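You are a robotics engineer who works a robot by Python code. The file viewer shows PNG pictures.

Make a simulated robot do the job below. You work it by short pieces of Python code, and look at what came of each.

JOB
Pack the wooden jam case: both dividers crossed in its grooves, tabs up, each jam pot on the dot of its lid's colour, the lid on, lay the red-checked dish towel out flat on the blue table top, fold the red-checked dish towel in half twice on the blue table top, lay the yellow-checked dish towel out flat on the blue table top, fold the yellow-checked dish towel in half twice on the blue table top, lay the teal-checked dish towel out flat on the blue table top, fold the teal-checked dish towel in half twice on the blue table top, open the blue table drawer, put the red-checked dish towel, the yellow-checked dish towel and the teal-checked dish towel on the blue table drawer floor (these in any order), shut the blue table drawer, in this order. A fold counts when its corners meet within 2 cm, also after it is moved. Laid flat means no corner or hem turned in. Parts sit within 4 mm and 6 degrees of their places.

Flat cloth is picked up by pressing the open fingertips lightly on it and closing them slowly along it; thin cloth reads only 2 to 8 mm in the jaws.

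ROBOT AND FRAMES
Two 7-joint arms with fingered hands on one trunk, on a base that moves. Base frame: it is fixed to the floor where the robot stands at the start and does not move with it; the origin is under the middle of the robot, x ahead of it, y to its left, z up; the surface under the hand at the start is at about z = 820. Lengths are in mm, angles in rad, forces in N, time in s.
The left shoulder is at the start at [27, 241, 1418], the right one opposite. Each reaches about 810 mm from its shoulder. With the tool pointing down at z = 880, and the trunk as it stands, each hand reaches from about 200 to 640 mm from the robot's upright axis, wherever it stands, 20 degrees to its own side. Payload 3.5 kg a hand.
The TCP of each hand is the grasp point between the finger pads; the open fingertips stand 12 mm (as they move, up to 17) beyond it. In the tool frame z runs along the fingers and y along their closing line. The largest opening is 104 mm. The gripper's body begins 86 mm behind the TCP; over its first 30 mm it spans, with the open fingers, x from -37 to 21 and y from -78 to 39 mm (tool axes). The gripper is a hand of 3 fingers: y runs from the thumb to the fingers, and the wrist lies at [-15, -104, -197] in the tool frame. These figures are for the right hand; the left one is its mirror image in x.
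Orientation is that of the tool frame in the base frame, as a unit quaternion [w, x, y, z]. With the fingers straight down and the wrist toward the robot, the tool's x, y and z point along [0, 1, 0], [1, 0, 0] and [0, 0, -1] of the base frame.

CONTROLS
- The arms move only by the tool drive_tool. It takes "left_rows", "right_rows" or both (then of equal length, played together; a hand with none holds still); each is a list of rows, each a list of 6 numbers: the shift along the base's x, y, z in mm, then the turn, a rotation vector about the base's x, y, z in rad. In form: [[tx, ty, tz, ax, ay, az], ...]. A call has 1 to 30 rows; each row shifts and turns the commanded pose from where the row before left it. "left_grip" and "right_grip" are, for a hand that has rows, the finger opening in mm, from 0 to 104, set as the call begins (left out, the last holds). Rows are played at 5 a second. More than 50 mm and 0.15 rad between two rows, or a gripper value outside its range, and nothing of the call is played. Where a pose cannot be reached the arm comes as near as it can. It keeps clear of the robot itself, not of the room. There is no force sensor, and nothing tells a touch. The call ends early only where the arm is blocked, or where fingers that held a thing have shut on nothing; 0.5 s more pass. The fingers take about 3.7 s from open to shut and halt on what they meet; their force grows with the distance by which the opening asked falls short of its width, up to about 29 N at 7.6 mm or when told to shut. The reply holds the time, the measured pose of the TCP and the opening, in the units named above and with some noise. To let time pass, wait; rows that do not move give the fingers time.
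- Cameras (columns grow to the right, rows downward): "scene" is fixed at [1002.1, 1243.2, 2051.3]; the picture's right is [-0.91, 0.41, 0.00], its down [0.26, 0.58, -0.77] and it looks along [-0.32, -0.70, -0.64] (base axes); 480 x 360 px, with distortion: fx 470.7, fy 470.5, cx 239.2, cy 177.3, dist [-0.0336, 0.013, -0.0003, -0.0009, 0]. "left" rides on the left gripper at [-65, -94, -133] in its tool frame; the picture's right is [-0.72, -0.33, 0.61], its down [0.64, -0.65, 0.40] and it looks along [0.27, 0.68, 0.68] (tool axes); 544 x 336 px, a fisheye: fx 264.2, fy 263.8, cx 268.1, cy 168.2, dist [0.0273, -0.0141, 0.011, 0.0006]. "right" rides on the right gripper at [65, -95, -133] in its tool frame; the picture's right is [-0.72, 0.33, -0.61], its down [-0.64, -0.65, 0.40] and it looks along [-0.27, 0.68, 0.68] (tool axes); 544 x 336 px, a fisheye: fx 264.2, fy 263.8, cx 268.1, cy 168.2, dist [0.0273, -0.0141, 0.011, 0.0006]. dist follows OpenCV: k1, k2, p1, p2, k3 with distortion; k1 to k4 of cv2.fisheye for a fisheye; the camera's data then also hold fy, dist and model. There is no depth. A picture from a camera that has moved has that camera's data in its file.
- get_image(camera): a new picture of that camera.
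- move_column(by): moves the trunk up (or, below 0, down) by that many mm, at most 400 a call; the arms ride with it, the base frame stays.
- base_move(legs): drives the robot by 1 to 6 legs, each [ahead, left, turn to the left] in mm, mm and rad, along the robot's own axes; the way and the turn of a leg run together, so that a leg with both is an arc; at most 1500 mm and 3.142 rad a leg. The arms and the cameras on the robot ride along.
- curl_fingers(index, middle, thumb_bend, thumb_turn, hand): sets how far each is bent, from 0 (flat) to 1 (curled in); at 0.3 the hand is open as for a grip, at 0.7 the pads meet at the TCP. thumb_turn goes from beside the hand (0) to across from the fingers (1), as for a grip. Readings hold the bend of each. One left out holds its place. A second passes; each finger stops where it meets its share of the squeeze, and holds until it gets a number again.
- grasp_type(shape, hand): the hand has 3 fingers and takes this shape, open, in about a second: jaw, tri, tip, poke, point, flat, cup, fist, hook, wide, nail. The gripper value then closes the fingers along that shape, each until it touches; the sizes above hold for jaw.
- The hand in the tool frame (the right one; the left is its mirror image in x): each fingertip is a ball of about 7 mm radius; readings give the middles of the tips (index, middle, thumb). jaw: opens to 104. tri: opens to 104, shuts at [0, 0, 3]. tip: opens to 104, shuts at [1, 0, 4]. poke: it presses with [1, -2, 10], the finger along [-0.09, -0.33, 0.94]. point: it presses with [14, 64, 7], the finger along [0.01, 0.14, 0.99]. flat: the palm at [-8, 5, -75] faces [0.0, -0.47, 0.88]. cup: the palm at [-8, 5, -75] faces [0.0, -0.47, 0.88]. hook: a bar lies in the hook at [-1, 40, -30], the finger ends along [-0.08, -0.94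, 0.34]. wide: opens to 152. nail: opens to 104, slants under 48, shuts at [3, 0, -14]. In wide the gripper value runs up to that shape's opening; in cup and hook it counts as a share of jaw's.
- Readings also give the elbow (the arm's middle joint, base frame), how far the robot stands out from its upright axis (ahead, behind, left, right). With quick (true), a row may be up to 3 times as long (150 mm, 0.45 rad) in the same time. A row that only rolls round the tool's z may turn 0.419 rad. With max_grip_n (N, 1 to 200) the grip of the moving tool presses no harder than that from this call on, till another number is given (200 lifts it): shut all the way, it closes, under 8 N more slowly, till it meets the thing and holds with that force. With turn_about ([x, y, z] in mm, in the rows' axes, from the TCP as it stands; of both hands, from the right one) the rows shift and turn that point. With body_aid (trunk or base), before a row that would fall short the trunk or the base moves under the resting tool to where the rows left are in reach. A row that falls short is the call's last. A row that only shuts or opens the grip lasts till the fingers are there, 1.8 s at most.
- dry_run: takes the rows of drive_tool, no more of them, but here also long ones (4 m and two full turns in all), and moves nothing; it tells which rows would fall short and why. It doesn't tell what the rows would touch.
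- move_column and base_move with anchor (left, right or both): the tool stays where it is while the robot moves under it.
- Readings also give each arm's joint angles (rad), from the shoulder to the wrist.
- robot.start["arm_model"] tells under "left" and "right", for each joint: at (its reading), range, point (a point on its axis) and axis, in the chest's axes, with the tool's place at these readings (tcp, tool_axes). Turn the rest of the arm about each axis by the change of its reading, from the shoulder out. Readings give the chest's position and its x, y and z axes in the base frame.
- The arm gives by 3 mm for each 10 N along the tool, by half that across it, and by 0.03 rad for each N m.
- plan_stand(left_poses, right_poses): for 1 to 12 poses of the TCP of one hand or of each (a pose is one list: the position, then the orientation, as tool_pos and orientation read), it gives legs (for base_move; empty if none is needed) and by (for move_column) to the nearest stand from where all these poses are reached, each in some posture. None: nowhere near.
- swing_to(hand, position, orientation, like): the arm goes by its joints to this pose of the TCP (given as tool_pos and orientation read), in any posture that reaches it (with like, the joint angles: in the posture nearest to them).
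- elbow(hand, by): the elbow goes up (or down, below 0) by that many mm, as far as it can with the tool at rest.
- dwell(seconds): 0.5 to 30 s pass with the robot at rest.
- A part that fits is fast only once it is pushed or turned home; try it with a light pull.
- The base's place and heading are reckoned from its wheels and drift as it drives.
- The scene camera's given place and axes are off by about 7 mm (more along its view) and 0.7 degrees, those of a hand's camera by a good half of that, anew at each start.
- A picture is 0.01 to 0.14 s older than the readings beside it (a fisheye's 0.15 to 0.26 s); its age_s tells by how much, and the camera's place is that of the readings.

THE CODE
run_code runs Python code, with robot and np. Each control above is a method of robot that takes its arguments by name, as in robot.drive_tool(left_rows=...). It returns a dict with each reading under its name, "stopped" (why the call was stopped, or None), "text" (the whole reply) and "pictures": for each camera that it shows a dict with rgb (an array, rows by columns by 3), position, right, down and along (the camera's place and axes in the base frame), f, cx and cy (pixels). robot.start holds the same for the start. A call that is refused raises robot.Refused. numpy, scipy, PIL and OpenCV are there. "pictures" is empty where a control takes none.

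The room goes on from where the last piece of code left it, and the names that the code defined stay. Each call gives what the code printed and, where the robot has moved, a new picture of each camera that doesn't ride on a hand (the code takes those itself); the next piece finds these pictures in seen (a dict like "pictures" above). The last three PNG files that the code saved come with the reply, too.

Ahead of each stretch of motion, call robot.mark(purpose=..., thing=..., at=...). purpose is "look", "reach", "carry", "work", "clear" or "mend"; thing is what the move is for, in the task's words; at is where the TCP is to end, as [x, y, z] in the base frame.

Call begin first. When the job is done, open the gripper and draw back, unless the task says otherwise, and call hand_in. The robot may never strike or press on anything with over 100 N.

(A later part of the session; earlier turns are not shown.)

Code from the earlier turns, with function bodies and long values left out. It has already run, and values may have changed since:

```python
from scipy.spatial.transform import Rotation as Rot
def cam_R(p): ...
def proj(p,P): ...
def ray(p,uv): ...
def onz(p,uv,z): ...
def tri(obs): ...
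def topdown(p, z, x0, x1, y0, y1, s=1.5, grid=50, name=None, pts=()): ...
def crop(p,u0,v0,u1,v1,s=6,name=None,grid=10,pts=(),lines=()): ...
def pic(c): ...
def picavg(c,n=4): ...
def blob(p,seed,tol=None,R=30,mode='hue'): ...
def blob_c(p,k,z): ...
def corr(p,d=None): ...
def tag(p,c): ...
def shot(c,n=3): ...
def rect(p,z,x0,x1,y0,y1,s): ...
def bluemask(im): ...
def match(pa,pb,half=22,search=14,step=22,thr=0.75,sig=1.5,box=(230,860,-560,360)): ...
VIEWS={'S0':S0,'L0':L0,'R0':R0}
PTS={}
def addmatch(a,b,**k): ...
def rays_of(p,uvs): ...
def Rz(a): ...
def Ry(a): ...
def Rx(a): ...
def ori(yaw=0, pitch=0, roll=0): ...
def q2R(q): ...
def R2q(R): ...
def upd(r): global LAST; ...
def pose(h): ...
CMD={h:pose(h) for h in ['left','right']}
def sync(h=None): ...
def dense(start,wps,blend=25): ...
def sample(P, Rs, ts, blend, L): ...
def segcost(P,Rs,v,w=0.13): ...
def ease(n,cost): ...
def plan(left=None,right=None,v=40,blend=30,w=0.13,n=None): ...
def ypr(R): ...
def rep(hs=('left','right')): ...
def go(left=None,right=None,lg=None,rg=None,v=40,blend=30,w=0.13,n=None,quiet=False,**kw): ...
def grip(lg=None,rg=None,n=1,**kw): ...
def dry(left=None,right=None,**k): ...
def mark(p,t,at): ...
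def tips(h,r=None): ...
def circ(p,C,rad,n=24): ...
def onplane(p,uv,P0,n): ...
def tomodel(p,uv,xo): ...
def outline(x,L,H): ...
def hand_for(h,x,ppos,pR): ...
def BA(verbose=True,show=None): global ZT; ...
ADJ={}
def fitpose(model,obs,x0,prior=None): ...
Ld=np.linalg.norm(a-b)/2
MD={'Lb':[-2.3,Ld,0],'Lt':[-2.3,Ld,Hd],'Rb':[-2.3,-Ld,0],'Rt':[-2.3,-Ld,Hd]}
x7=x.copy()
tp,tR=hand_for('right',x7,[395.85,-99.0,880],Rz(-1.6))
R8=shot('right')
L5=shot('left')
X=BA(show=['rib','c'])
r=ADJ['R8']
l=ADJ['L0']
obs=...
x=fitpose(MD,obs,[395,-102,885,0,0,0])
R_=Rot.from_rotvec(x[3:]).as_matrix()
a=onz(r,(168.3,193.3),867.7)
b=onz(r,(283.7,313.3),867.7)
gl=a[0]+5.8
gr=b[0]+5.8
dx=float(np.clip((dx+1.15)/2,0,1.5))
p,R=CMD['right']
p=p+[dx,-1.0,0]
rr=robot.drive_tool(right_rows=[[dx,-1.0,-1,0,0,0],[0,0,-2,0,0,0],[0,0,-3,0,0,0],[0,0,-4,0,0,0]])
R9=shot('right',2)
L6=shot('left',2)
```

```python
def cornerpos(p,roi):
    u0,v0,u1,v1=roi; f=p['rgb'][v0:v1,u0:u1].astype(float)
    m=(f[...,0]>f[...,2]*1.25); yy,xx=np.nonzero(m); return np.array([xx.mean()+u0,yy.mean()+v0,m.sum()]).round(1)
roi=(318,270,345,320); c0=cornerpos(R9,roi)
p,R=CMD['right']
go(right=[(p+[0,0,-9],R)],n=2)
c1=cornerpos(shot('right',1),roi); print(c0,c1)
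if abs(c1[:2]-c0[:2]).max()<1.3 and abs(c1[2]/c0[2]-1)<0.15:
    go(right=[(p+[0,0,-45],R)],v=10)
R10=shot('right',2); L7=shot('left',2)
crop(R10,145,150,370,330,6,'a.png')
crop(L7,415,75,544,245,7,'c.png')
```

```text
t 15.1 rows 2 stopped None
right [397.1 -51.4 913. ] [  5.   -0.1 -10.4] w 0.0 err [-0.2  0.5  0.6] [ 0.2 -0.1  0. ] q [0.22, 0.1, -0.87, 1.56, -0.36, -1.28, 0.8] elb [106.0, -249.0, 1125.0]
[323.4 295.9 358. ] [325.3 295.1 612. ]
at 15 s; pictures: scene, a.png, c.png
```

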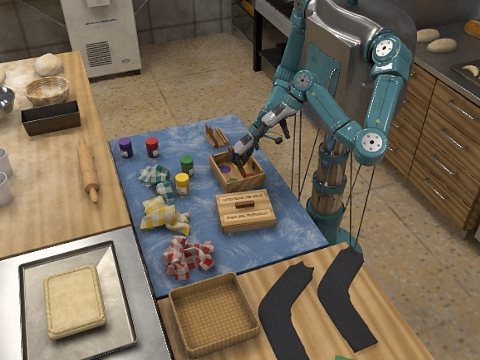

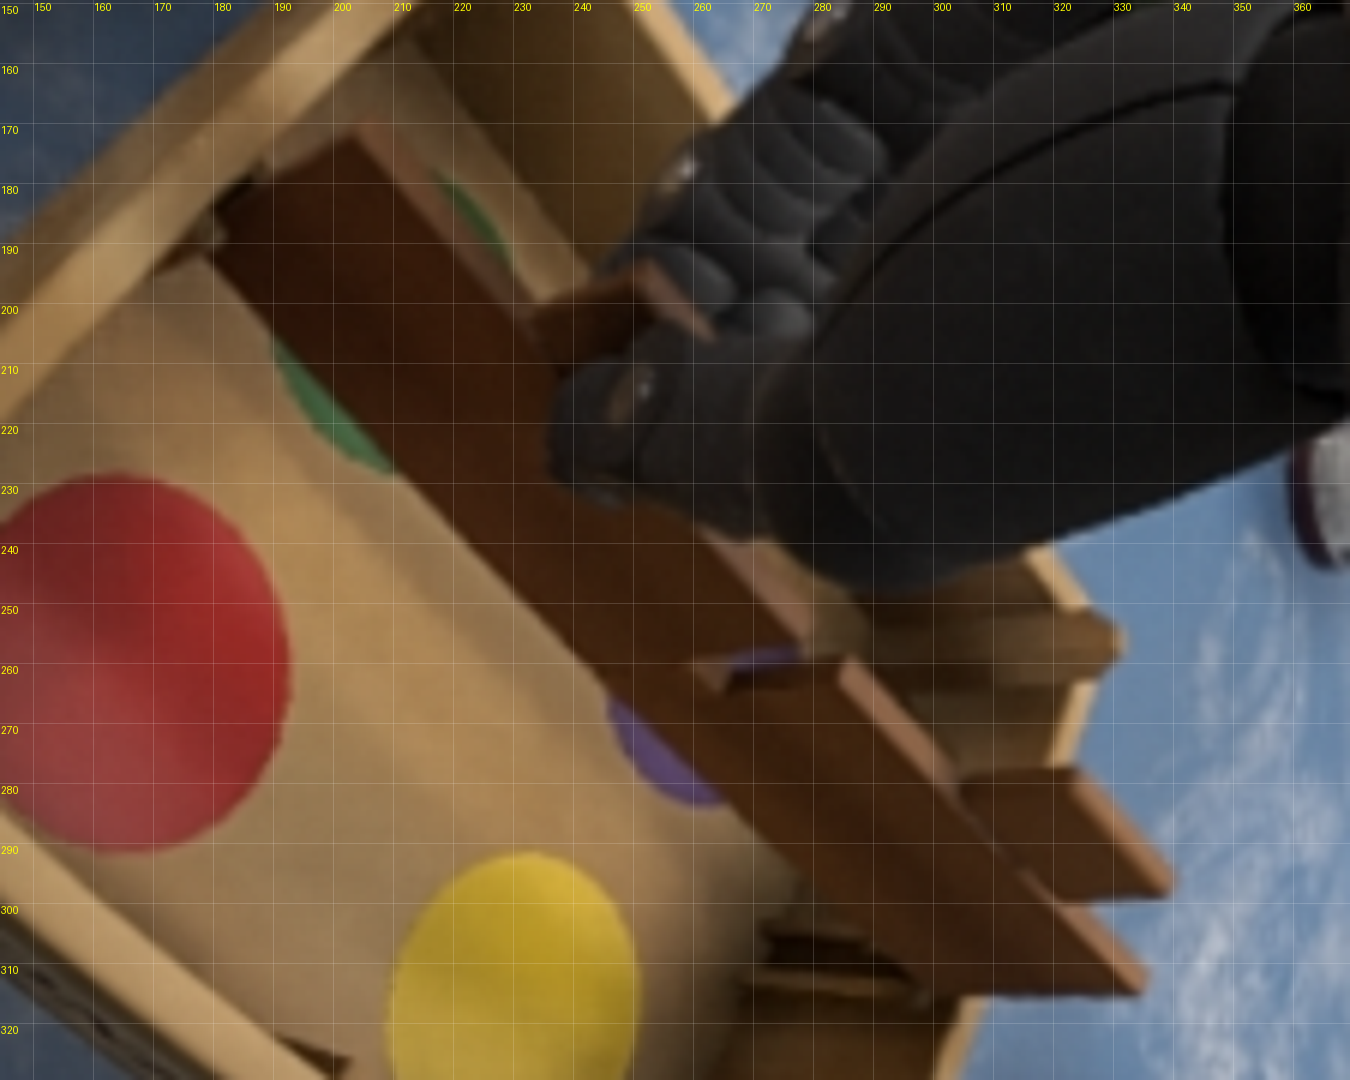

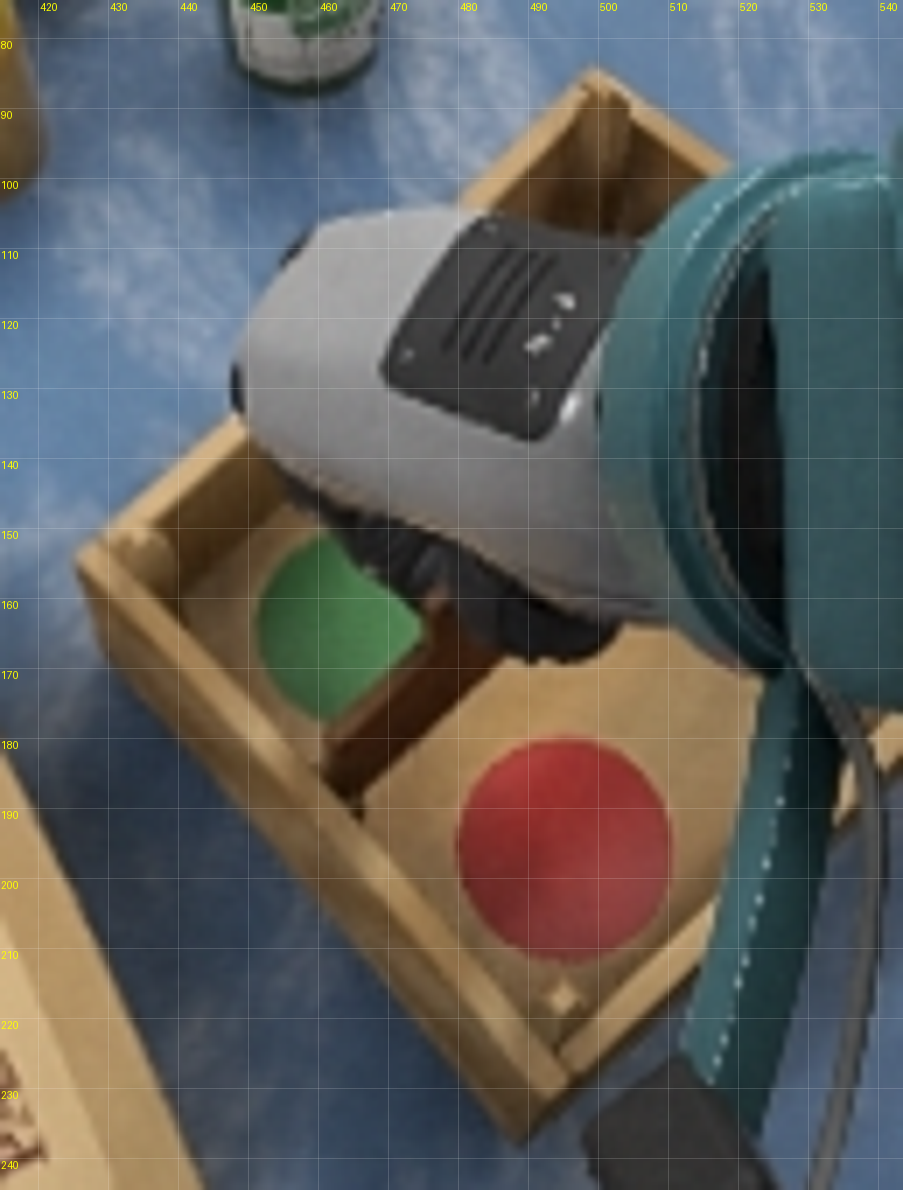

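```python
r=R10
obs=[(r,'Lt',(203,172.5)),(r,'Rb',(299,315.3)),(r,'Rt',(334.5,315.3)),(r,'slotR',(284,262.5)),(r,'slotL',(278,257)),(r,'t2L',(322.7,281.3)),(r,'t2R',(339,299)),(r,'t1L',(250,196))]
x=fitpose(MD,obs,[395,-102,865,0,0,0]); R_=Rot.from_rotvec(x[3:]).as_matrix()
print('ends',(x[:3]+R_@[0,Ld,0]).round(1),(x[:3]+R_@[0,-Ld,0]).round(1))
print([onz(r,q,867.7).round(1) for q in [(297.5,315.5),(299,315.3),(179,188.7)]])
crop(R10,265,285,325,335,16,'a.png'); crop(R9,265,285,325,335,16,'b.png')
```

```text
res [-0.2, -0.9, 1.0, 0.1, -0.2, 0.2, -0.2, 0.9, -0.1, 0.0, -0.5, -1.0, -0.2, -0.2, 0.5, 0.8]
pos [ 393.4 -100.   864.4] rot deg [-3.07  1.1  -1.84] sd [0.5 0.5 0.4 0.2 0.5 0.2]
ends [396.2 -11.3 859.7] [ 390.6 -188.7  869.2]
[array([ 387.1, -186.8,  867.7]), array([ 388.5, -189. ,  867.7]), array([392. , -12.4, 867.7])]
at 15 s; pictures: a.png, b.png
```

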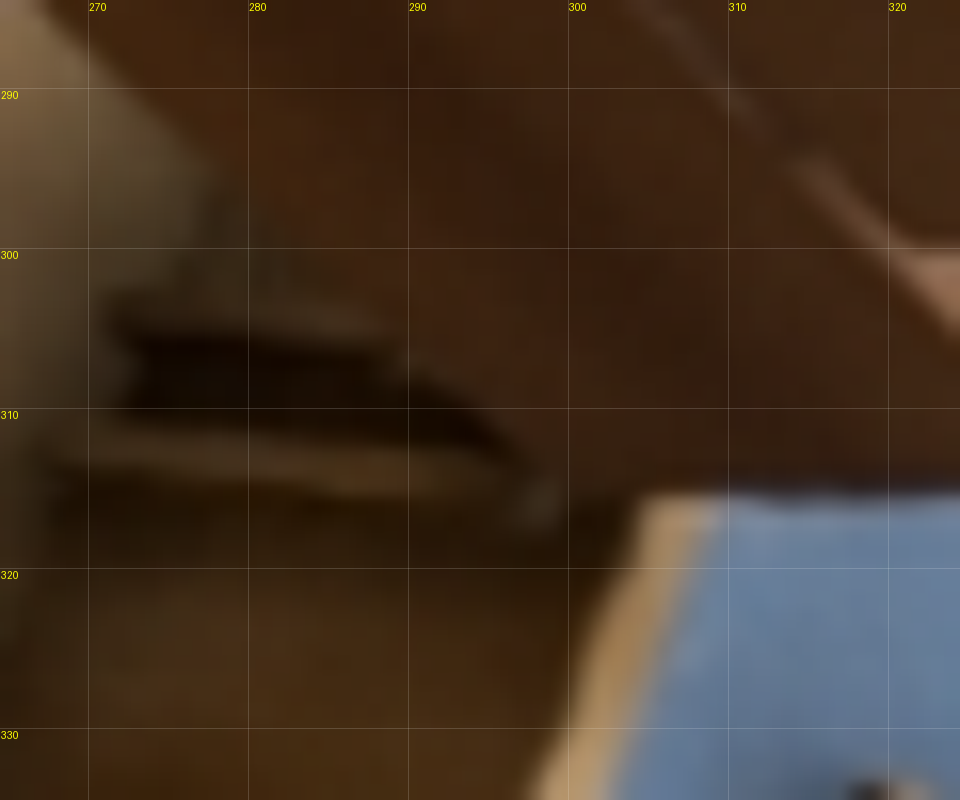

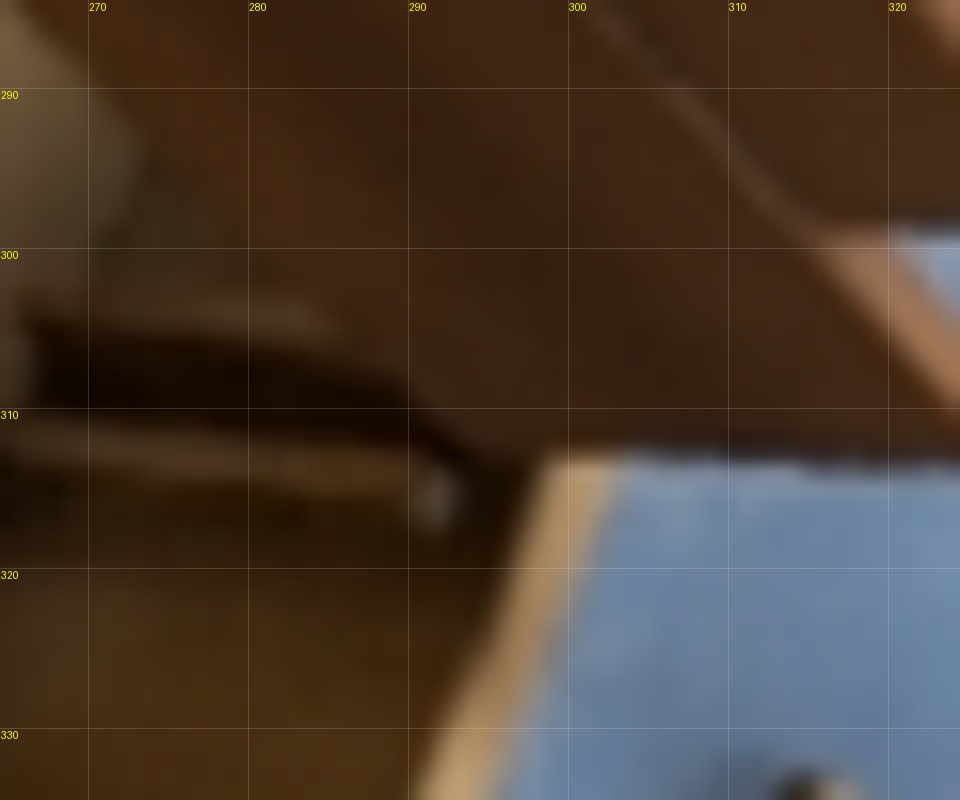

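```python
p,R=CMD['right']
go(right=[(p+[1.2,0,1],Rz(1.1)@R)],n=2)
R11=shot('right',2)
crop(R11,145,150,370,330,6,'a.png'); crop(R11,265,285,325,335,16,'b.png')
```

```text
t 15.8 rows 2 stopped None
right [398.4 -51.9 913.2] [  6.   -0.2 -10.6] w 0.0 err [-0.1 -0.  -0.2] [-0. -0. -0.] q [0.23, 0.11, -0.88, 1.56, -0.35, -1.27, 0.78] elb [108.0, -251.0, 1126.0]
at 16 s; pictures: scene, a.png, b.png
```

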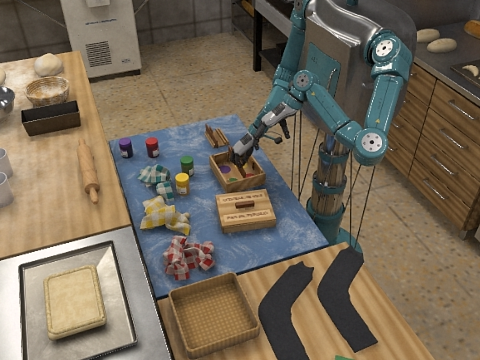

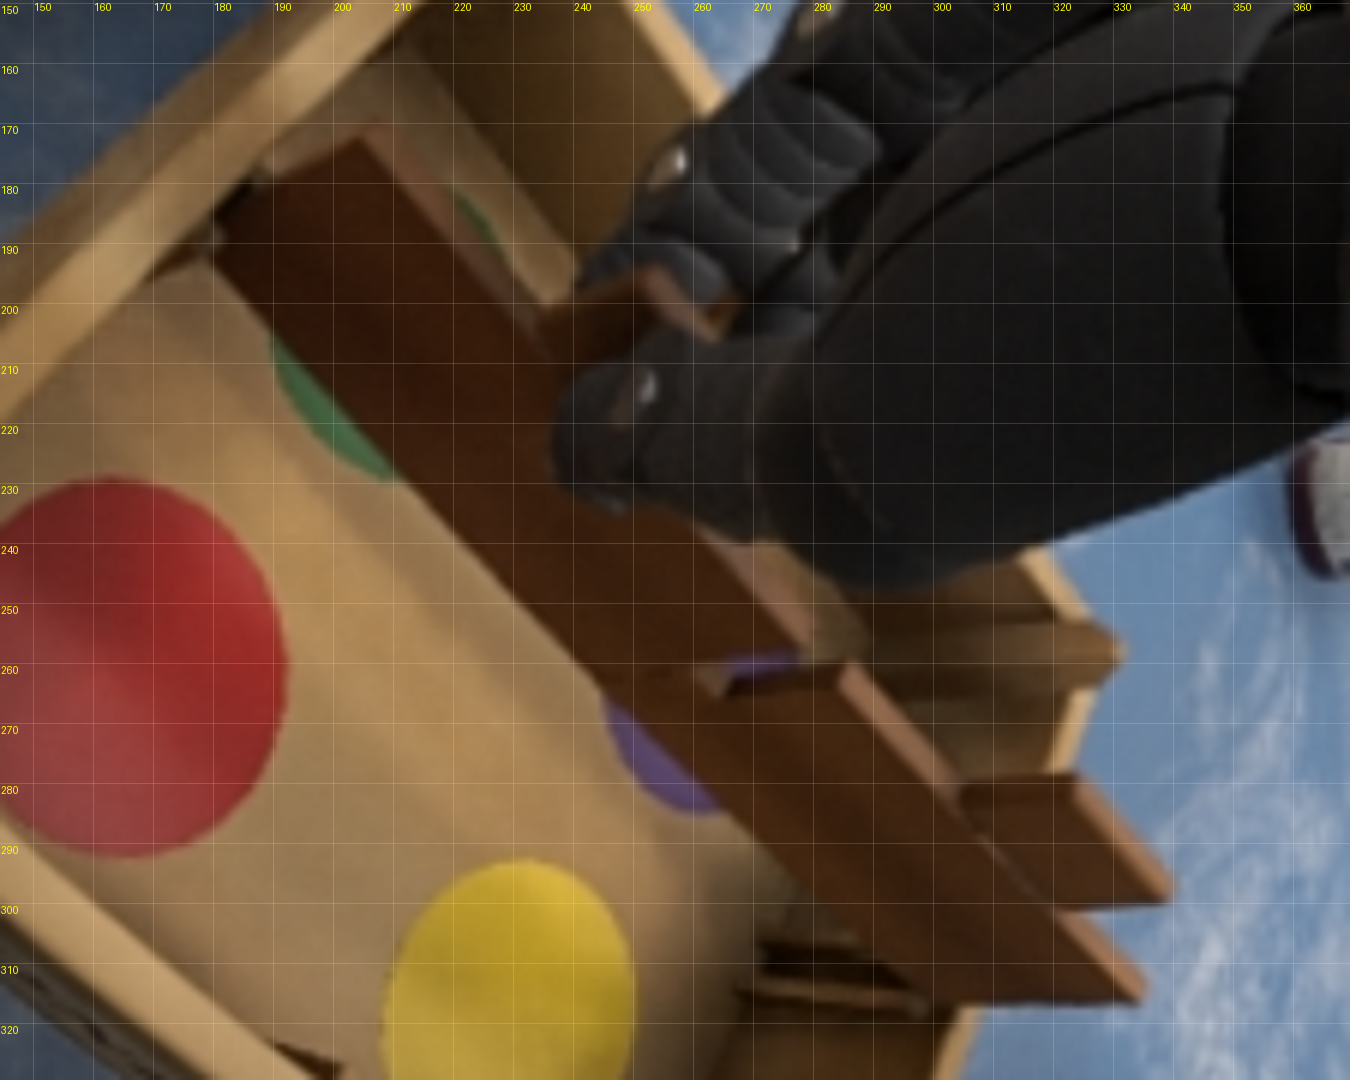

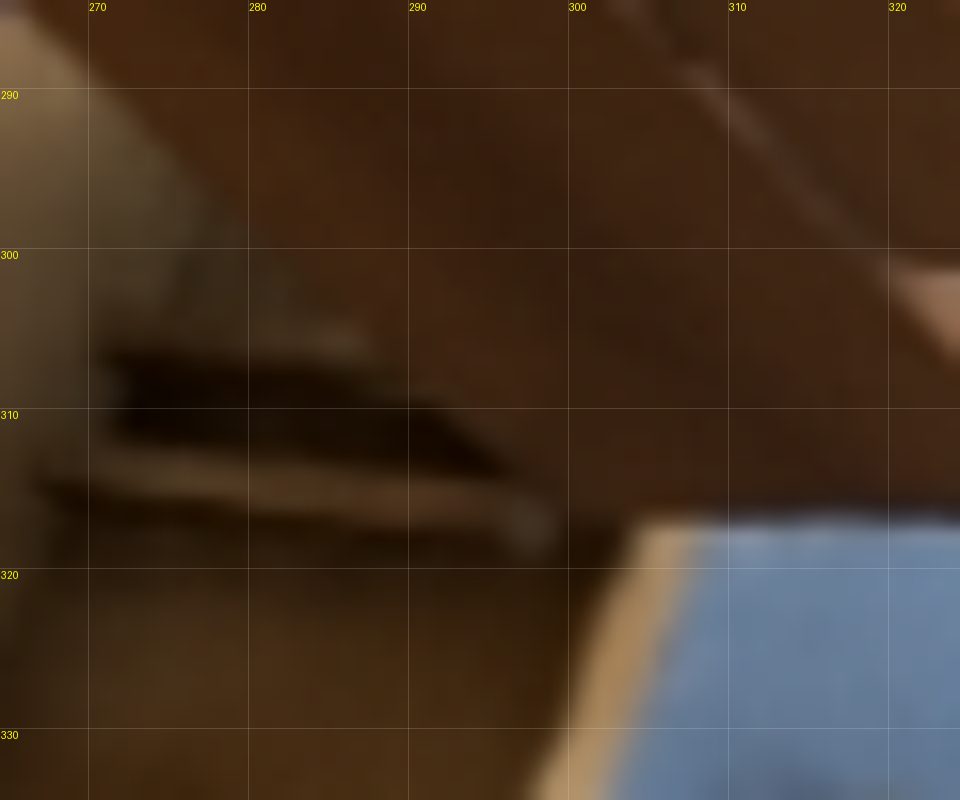

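```python
p,R=CMD['right']; pA,RA=p.copy(),R.copy()
c=np.array([397,-11,862.]); D=Rz(0.3)@Rx(-3.0)
go(right=[(c+D@(p-c)+[0,0,0.5],D@R)],n=2)
R12=shot('right',2)
crop(R12,145,150,370,330,6,'a.png'); crop(R12,265,285,325,335,16,'b.png')
```

```text
t 16.6 rows 2 stopped None
right [398.6 -49.3 916.1] [  6.3  -0.3 -13.7] w 0.0 err [-0.1 -0.2  0.2] [-0.1 -0.3  0. ] q [0.24, 0.08, -0.9, 1.54, -0.38, -1.31, 0.77] elb [112.0, -243.0, 1127.0]
at 17 s; pictures: scene, a.png, b.png
```

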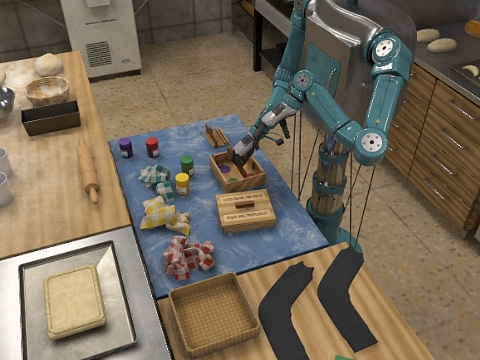

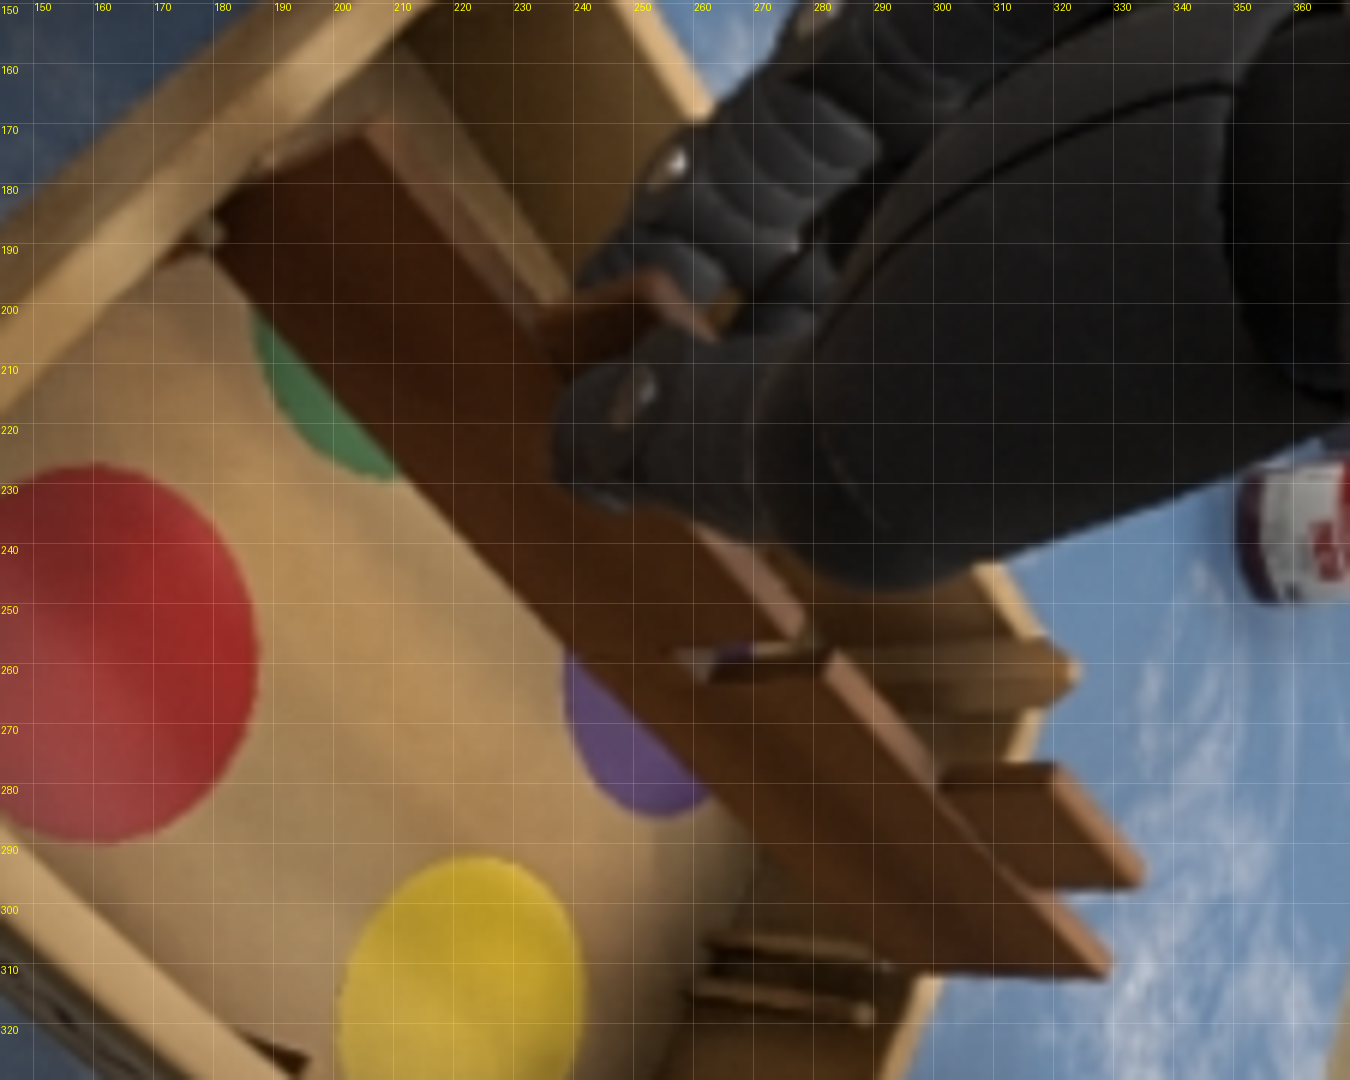

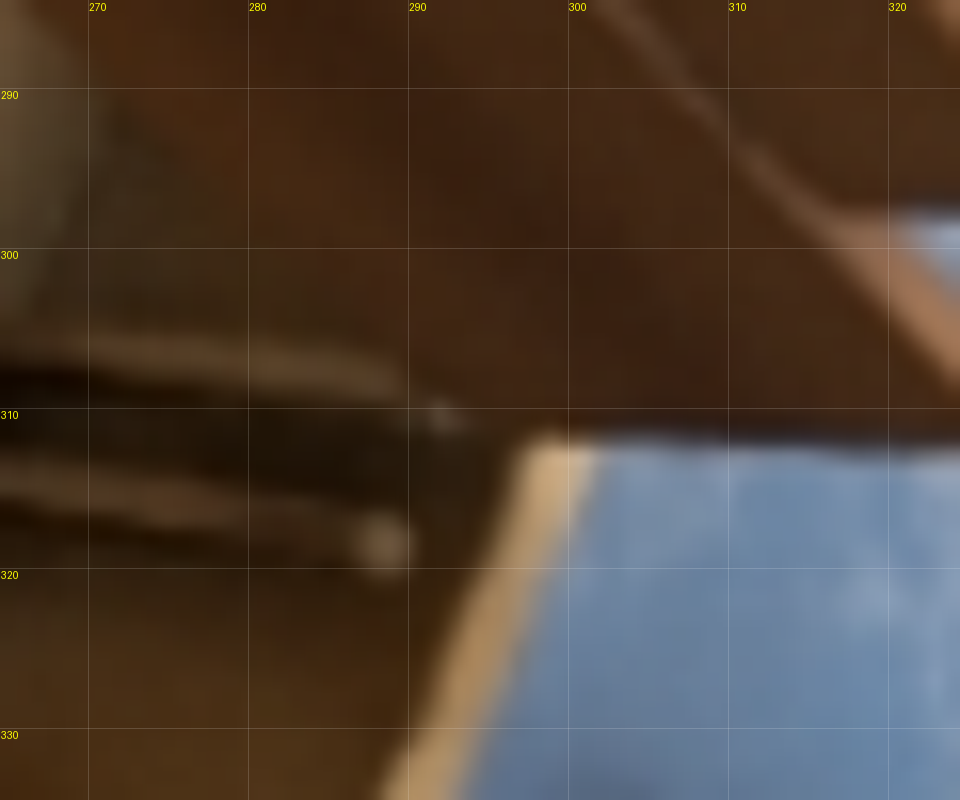

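```python
def show_end(r,obs,ribs):
    x=fitpose(MD,[(r,n,uv) for n,uv in obs],[395,-102,865,0,0,0]); R_=Rot.from_rotvec(x[3:]).as_matrix()
    print('ends',(x[:3]+R_@[0,Ld,0]).round(1),(x[:3]+R_@[0,-Ld,0]).round(1))
    print('ribs',[onz(r,q,867.7).round(1) for q in ribs],[onplane(r,q,[393,-186.8,0],[0.028,1,0]).round(1) for q in ribs[:2]])
    return x
show_end(R9,[('Lb',(176.5,186)),('Lt',(206.5,171.7)),('Rb',(293.5,312.5)),('Rt',(327.7,314)),('slotR',(282.3,262.3)),('slotL',(277,256.3)),('t2L',(319.7,282)),('t2R',(333.5,299))],[(291.6,315.6),(291.6,315.6),(174,190)])
x=show_end(R12,[('Lt',(204,172.5)),('Rb',(294,311.3)),('Rt',(328.3,312.8)),('slotR',(281.8,262)),('slotL',(276.5,256.3)),('t2L',(319.5,281)),('t2R',(334,298)),('t1L',(251,196.5))],[(288.4,318.6),(292,310.3),(179,188.5)])
g=R12['rgb'].astype(float); q=dict(R12); q['rgb']=np.clip(255*(g/255)**0.5*1.3,0,255).astype(np.uint8); crop(q,265,285,325,335,16,'a.png')
g=R9['rgb'].astype(float); q=dict(R9); q['rgb']=np.clip(255*(g/255)**0.5*1.3,0,255).astype(np.uint8); crop(q,265,285,325,335,16,'b.png')
```

```text
res [-0.2, -0.5, 0.4, -0.0, 0.5, -0.2, 0.2, 0.2, -0.0, 1.0, -0.2, 0.7, -0.7, -1.1, 0.2, -0.1]
pos [395.8 -99.9 869.4] rot deg [ 0.35  0.18 -1.49] sd [0.4 0.3 0.4 0.2 0.4 0.2]
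ends [398.1 -11.  869.9] [ 393.5 -188.7  868.8]
ribs [array([ 387. , -188.3,  867.7]), array([ 387. , -188.3,  867.7]), array([393. , -12.5, 867.7])] [array([ 386.2, -186.6,  869.1]), array([ 386.2, -186.6,  869.1])]
res [-0.1, -1.3, 0.6, 0.3, 0.3, 0.3, -0.2, 0.5, -0.5, -0.0, -0.7, -1.1, 0.1, -0.2, 0.6, 1.6]
pos [397.9 -98.9 867.8] rot deg [-3.5   0.07  0.63] sd [0.6 0.5 0.5 0.2 0.5 0.2]
ends [396.9 -10.2 862.4] [ 398.9 -187.6  873.3]
ribs [array([ 388.4, -189.6,  867.7]), array([ 398.9, -189.9,  867.7]), array([393.5, -13.3, 867.7])] [array([ 387.1, -186.6,  870. ]), array([ 397.5, -186.9,  869.9])]
at 17 s; pictures: a.png, b.png
```

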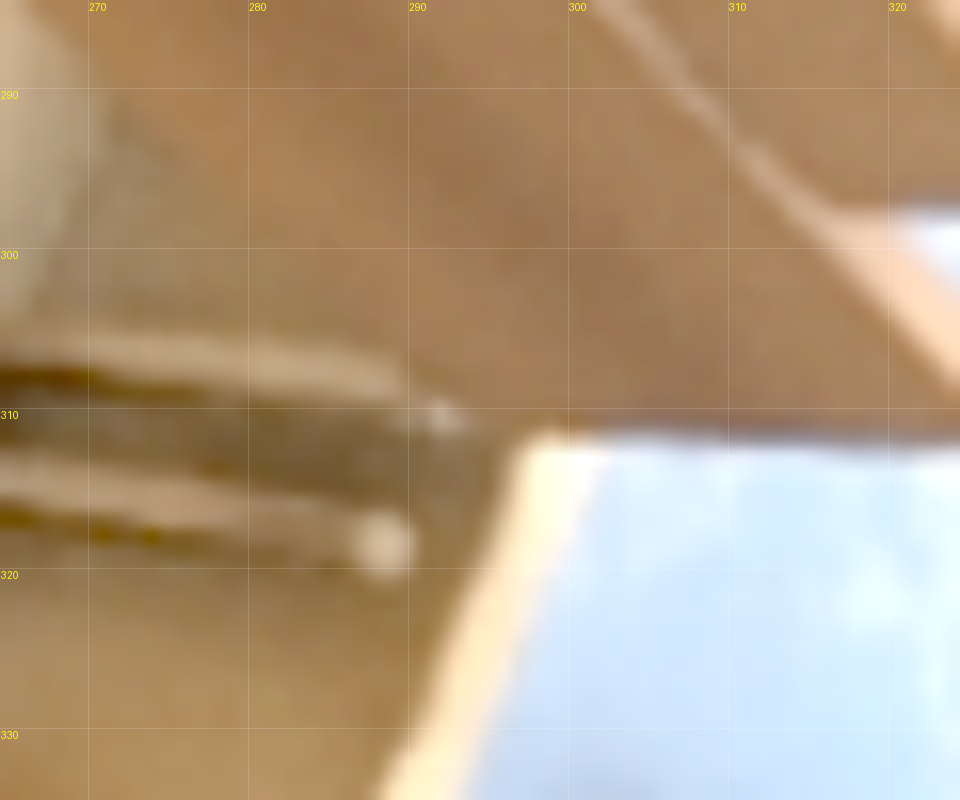

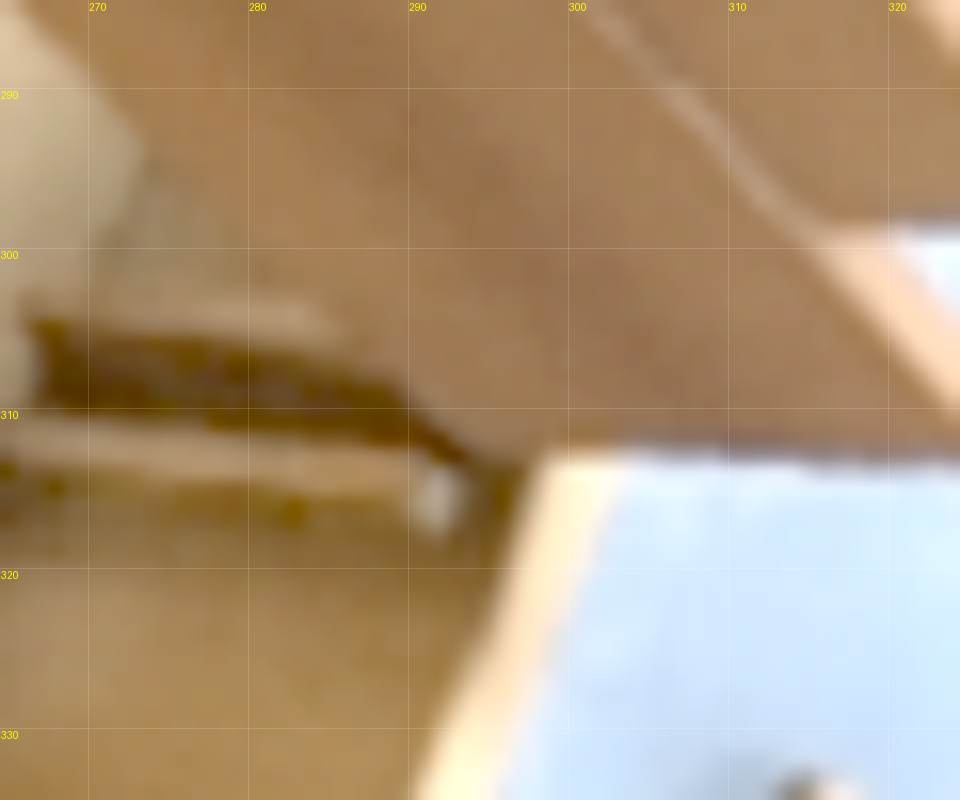

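```python
p,R=CMD['right']
c=np.array([397,-11,862.]); D=Rz(-1.65)@Rx(0.7)
go(right=[(c+D@(p-c)+[0.6,0,0],D@R)],n=2)
R13=shot('right',2)
def bright(p,g=0.6,k=1.2):
    q=dict(p); q['rgb']=np.clip(255*(p['rgb']/255.)**g*k,0,255).astype(np.uint8); return q
crop(R13,145,150,370,330,6,'a.png'); crop(bright(R13),265,285,325,335,16,'b.png')
```

```text
t 17.3 rows 2 stopped None
right [398.3 -50.1 915.3] [  4.6  -0.2 -12.7] w 0.0 err [ 0.2 -0.3 -0.2] [ 0.2 -0.3 -0.1] q [0.24, 0.08, -0.89, 1.54, -0.39, -1.31, 0.79] elb [110.0, -241.0, 1126.0]
at 17 s; pictures: scene, a.png, b.png
```

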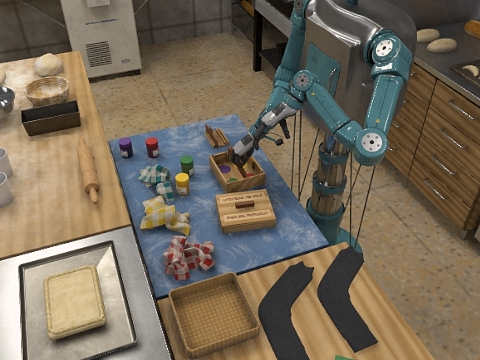

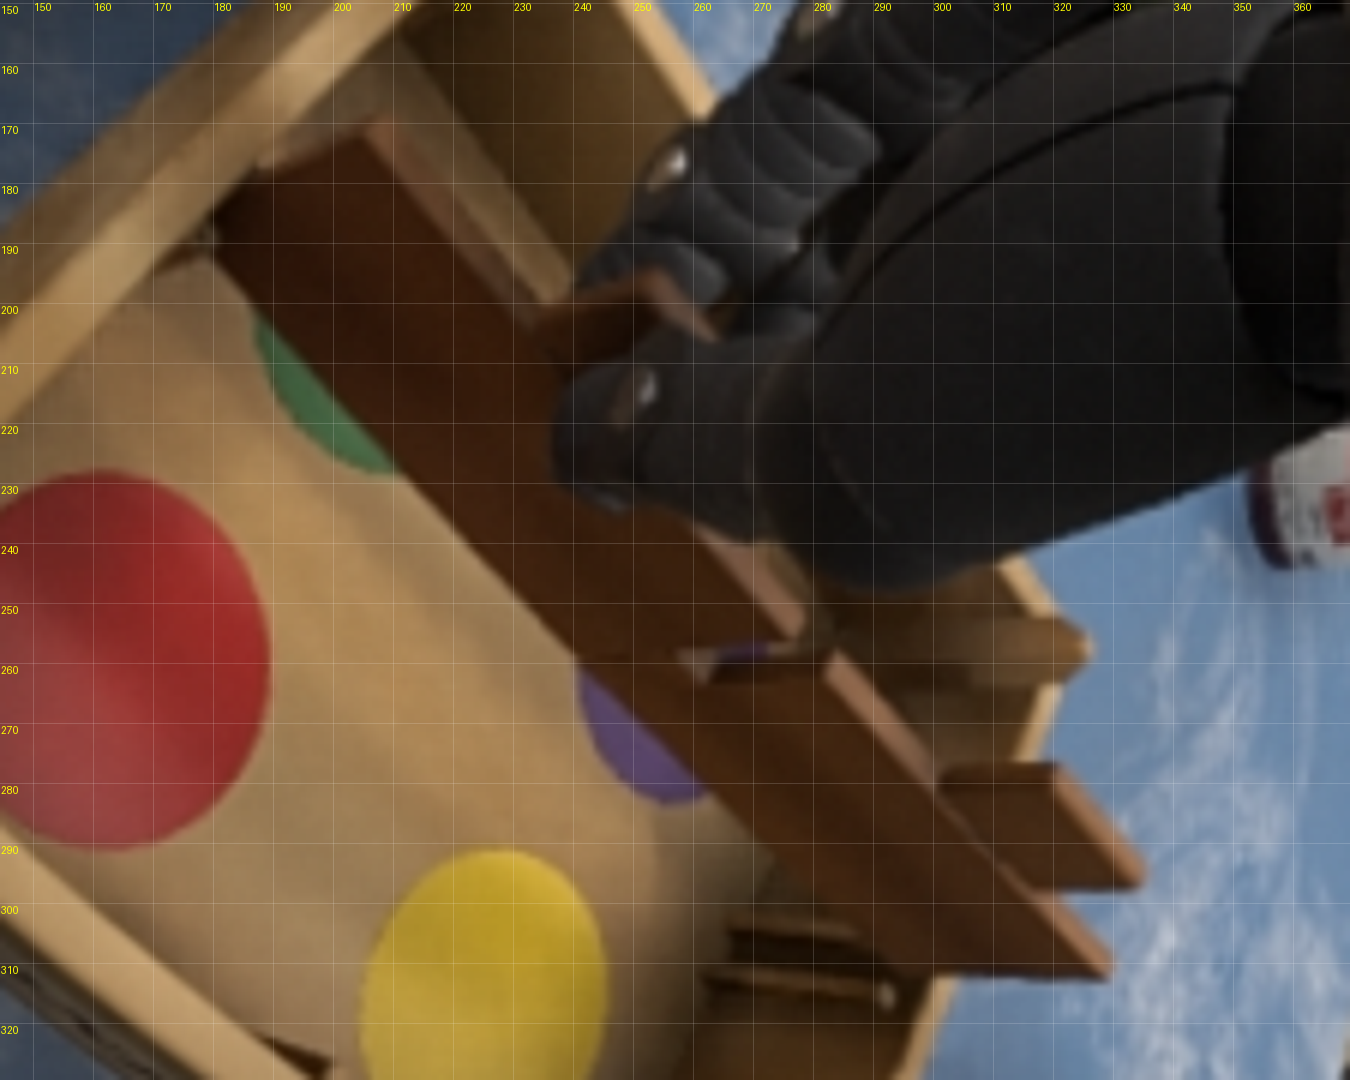

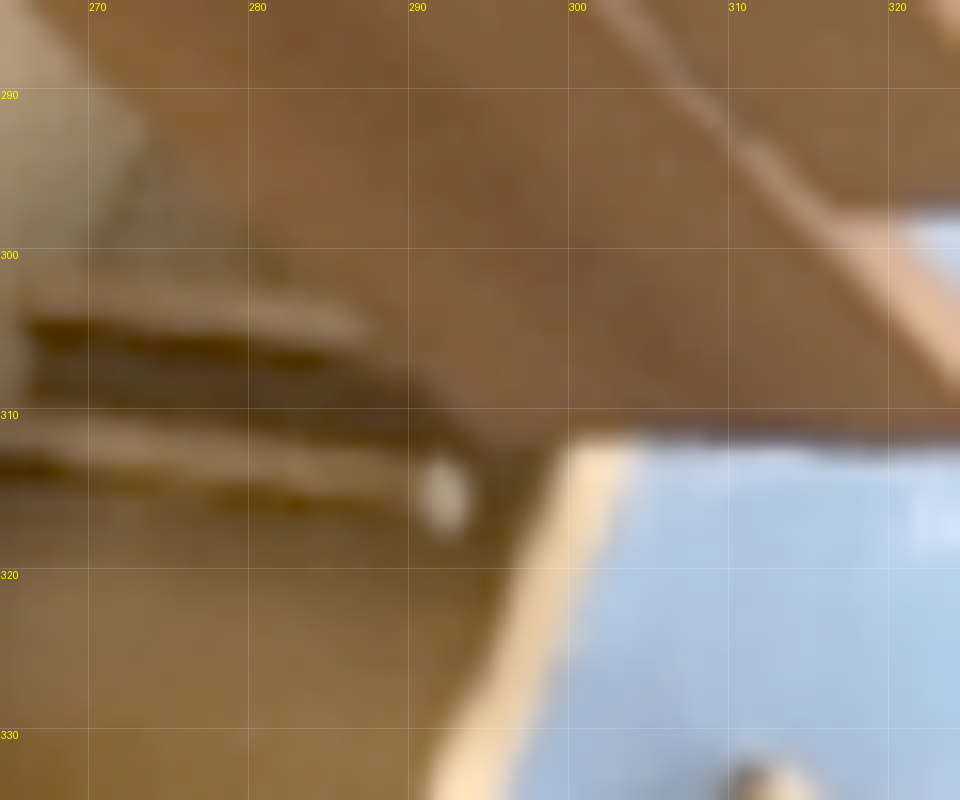

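```python
p,R=CMD['right']
c=np.array([397,-11,862.]); D0=Rz(-0.3); D=Rz(-0.3)@Rx(3.0)
p0=c+D0@(p-c)+[0,1.2,0]; p1=c+D@(p-c)+[0,1.2,-2]
rows=[[*(p0-p),*Rot.from_matrix(D0).as_rotvec()]]+[[*((p1-p0)/3),*(Rot.from_matrix(D@D0.T).as_rotvec()/3)]]*3
upd(robot.drive_tool(right_rows=[[float(v) for v in r_] for r_ in rows])); CMD['right']=(p1,D@R); rep(['right'])
R14=shot('right',2)
crop(R14,145,150,370,330,6,'a.png'); crop(bright(R14),265,285,325,335,16,'b.png')
```

```text
right [398.3 -51.2 911.5] [ 4.2 -0.  -9.9] w 0.0 err [0.4 0.2 0.1] [-0.1 -0.2 -0.2] q [0.22, 0.09, -0.87, 1.55, -0.36, -1.27, 0.8] elb [106.0, -247.0, 1125.0]
at 19 s; pictures: scene, a.png, b.png
```

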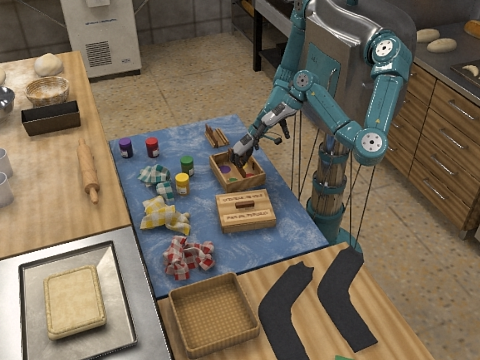

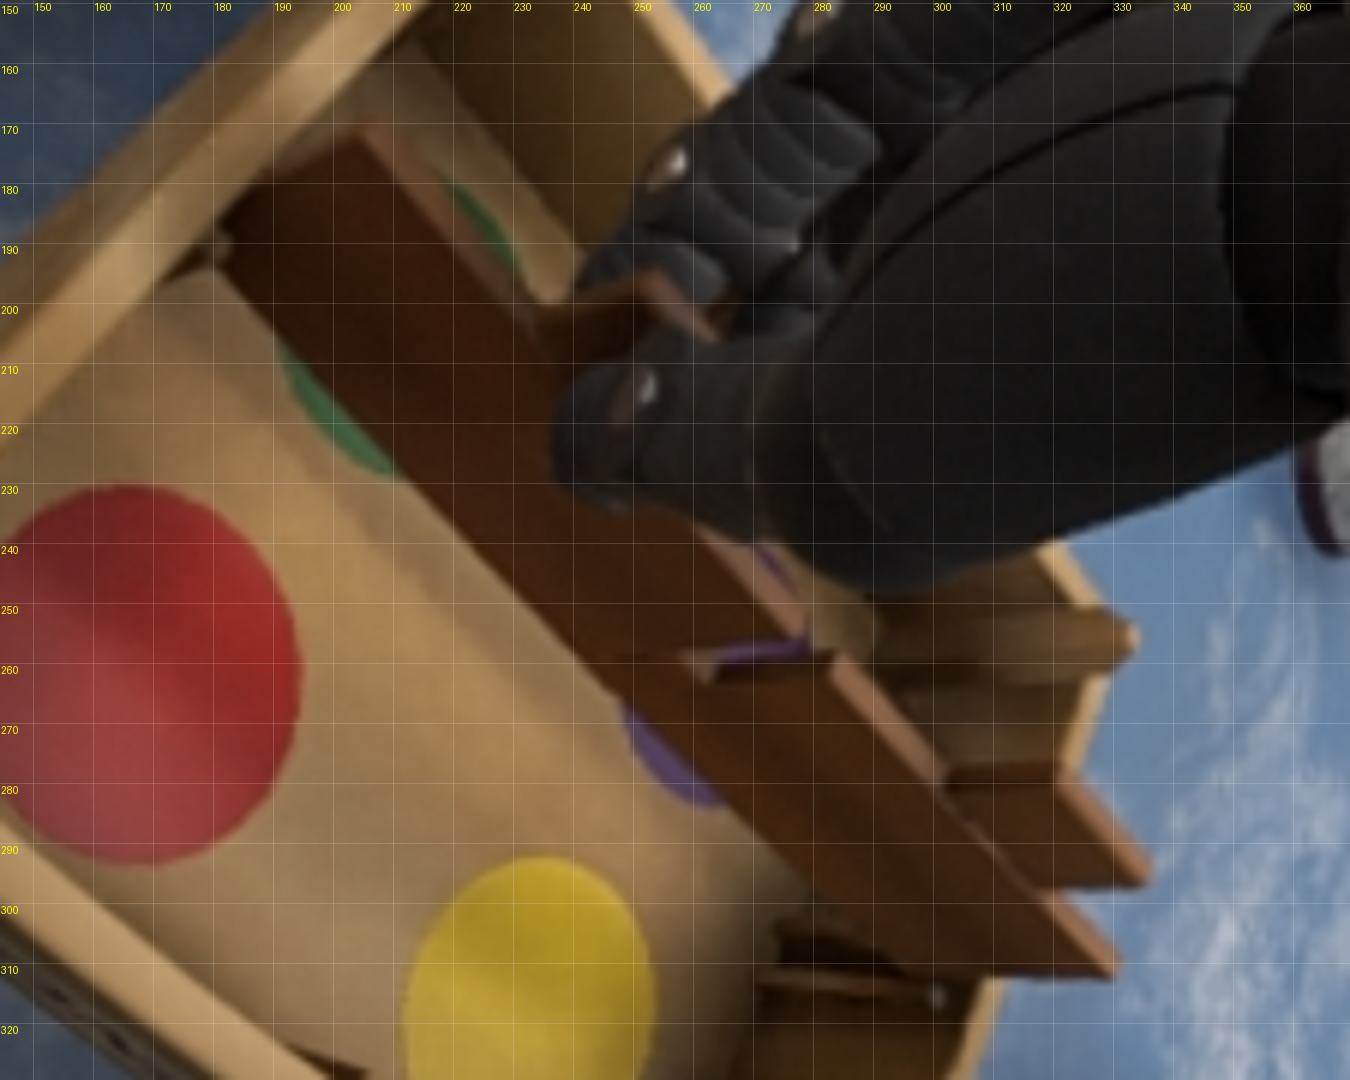

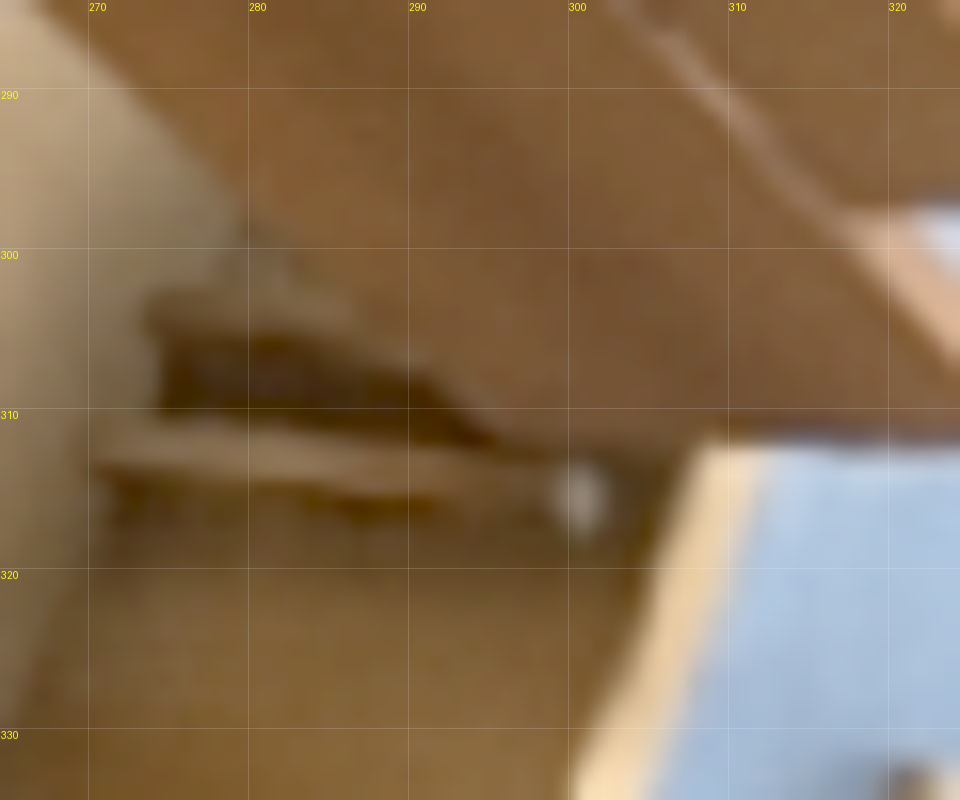

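```python
p,R=CMD['right']
go(right=[(p+[0,0.2,-18],Rx(0.4)@R)],v=6)
R15=shot('right',2)
crop(R15,145,150,370,330,6,'a.png')
```

```text
t 20.0 rows 5 stopped None
right [398.1 -51.8 892.5] [ 4.3  0.1 -9.4] w 0.0 err [ 0.2 -0.6 -0.9] [ 0.  -0.3 -0.1] q [0.22, 0.09, -0.87, 1.49, -0.38, -1.2, 0.84] elb [104.0, -246.0, 1125.0]
at 20 s; pictures: scene, a.png
```

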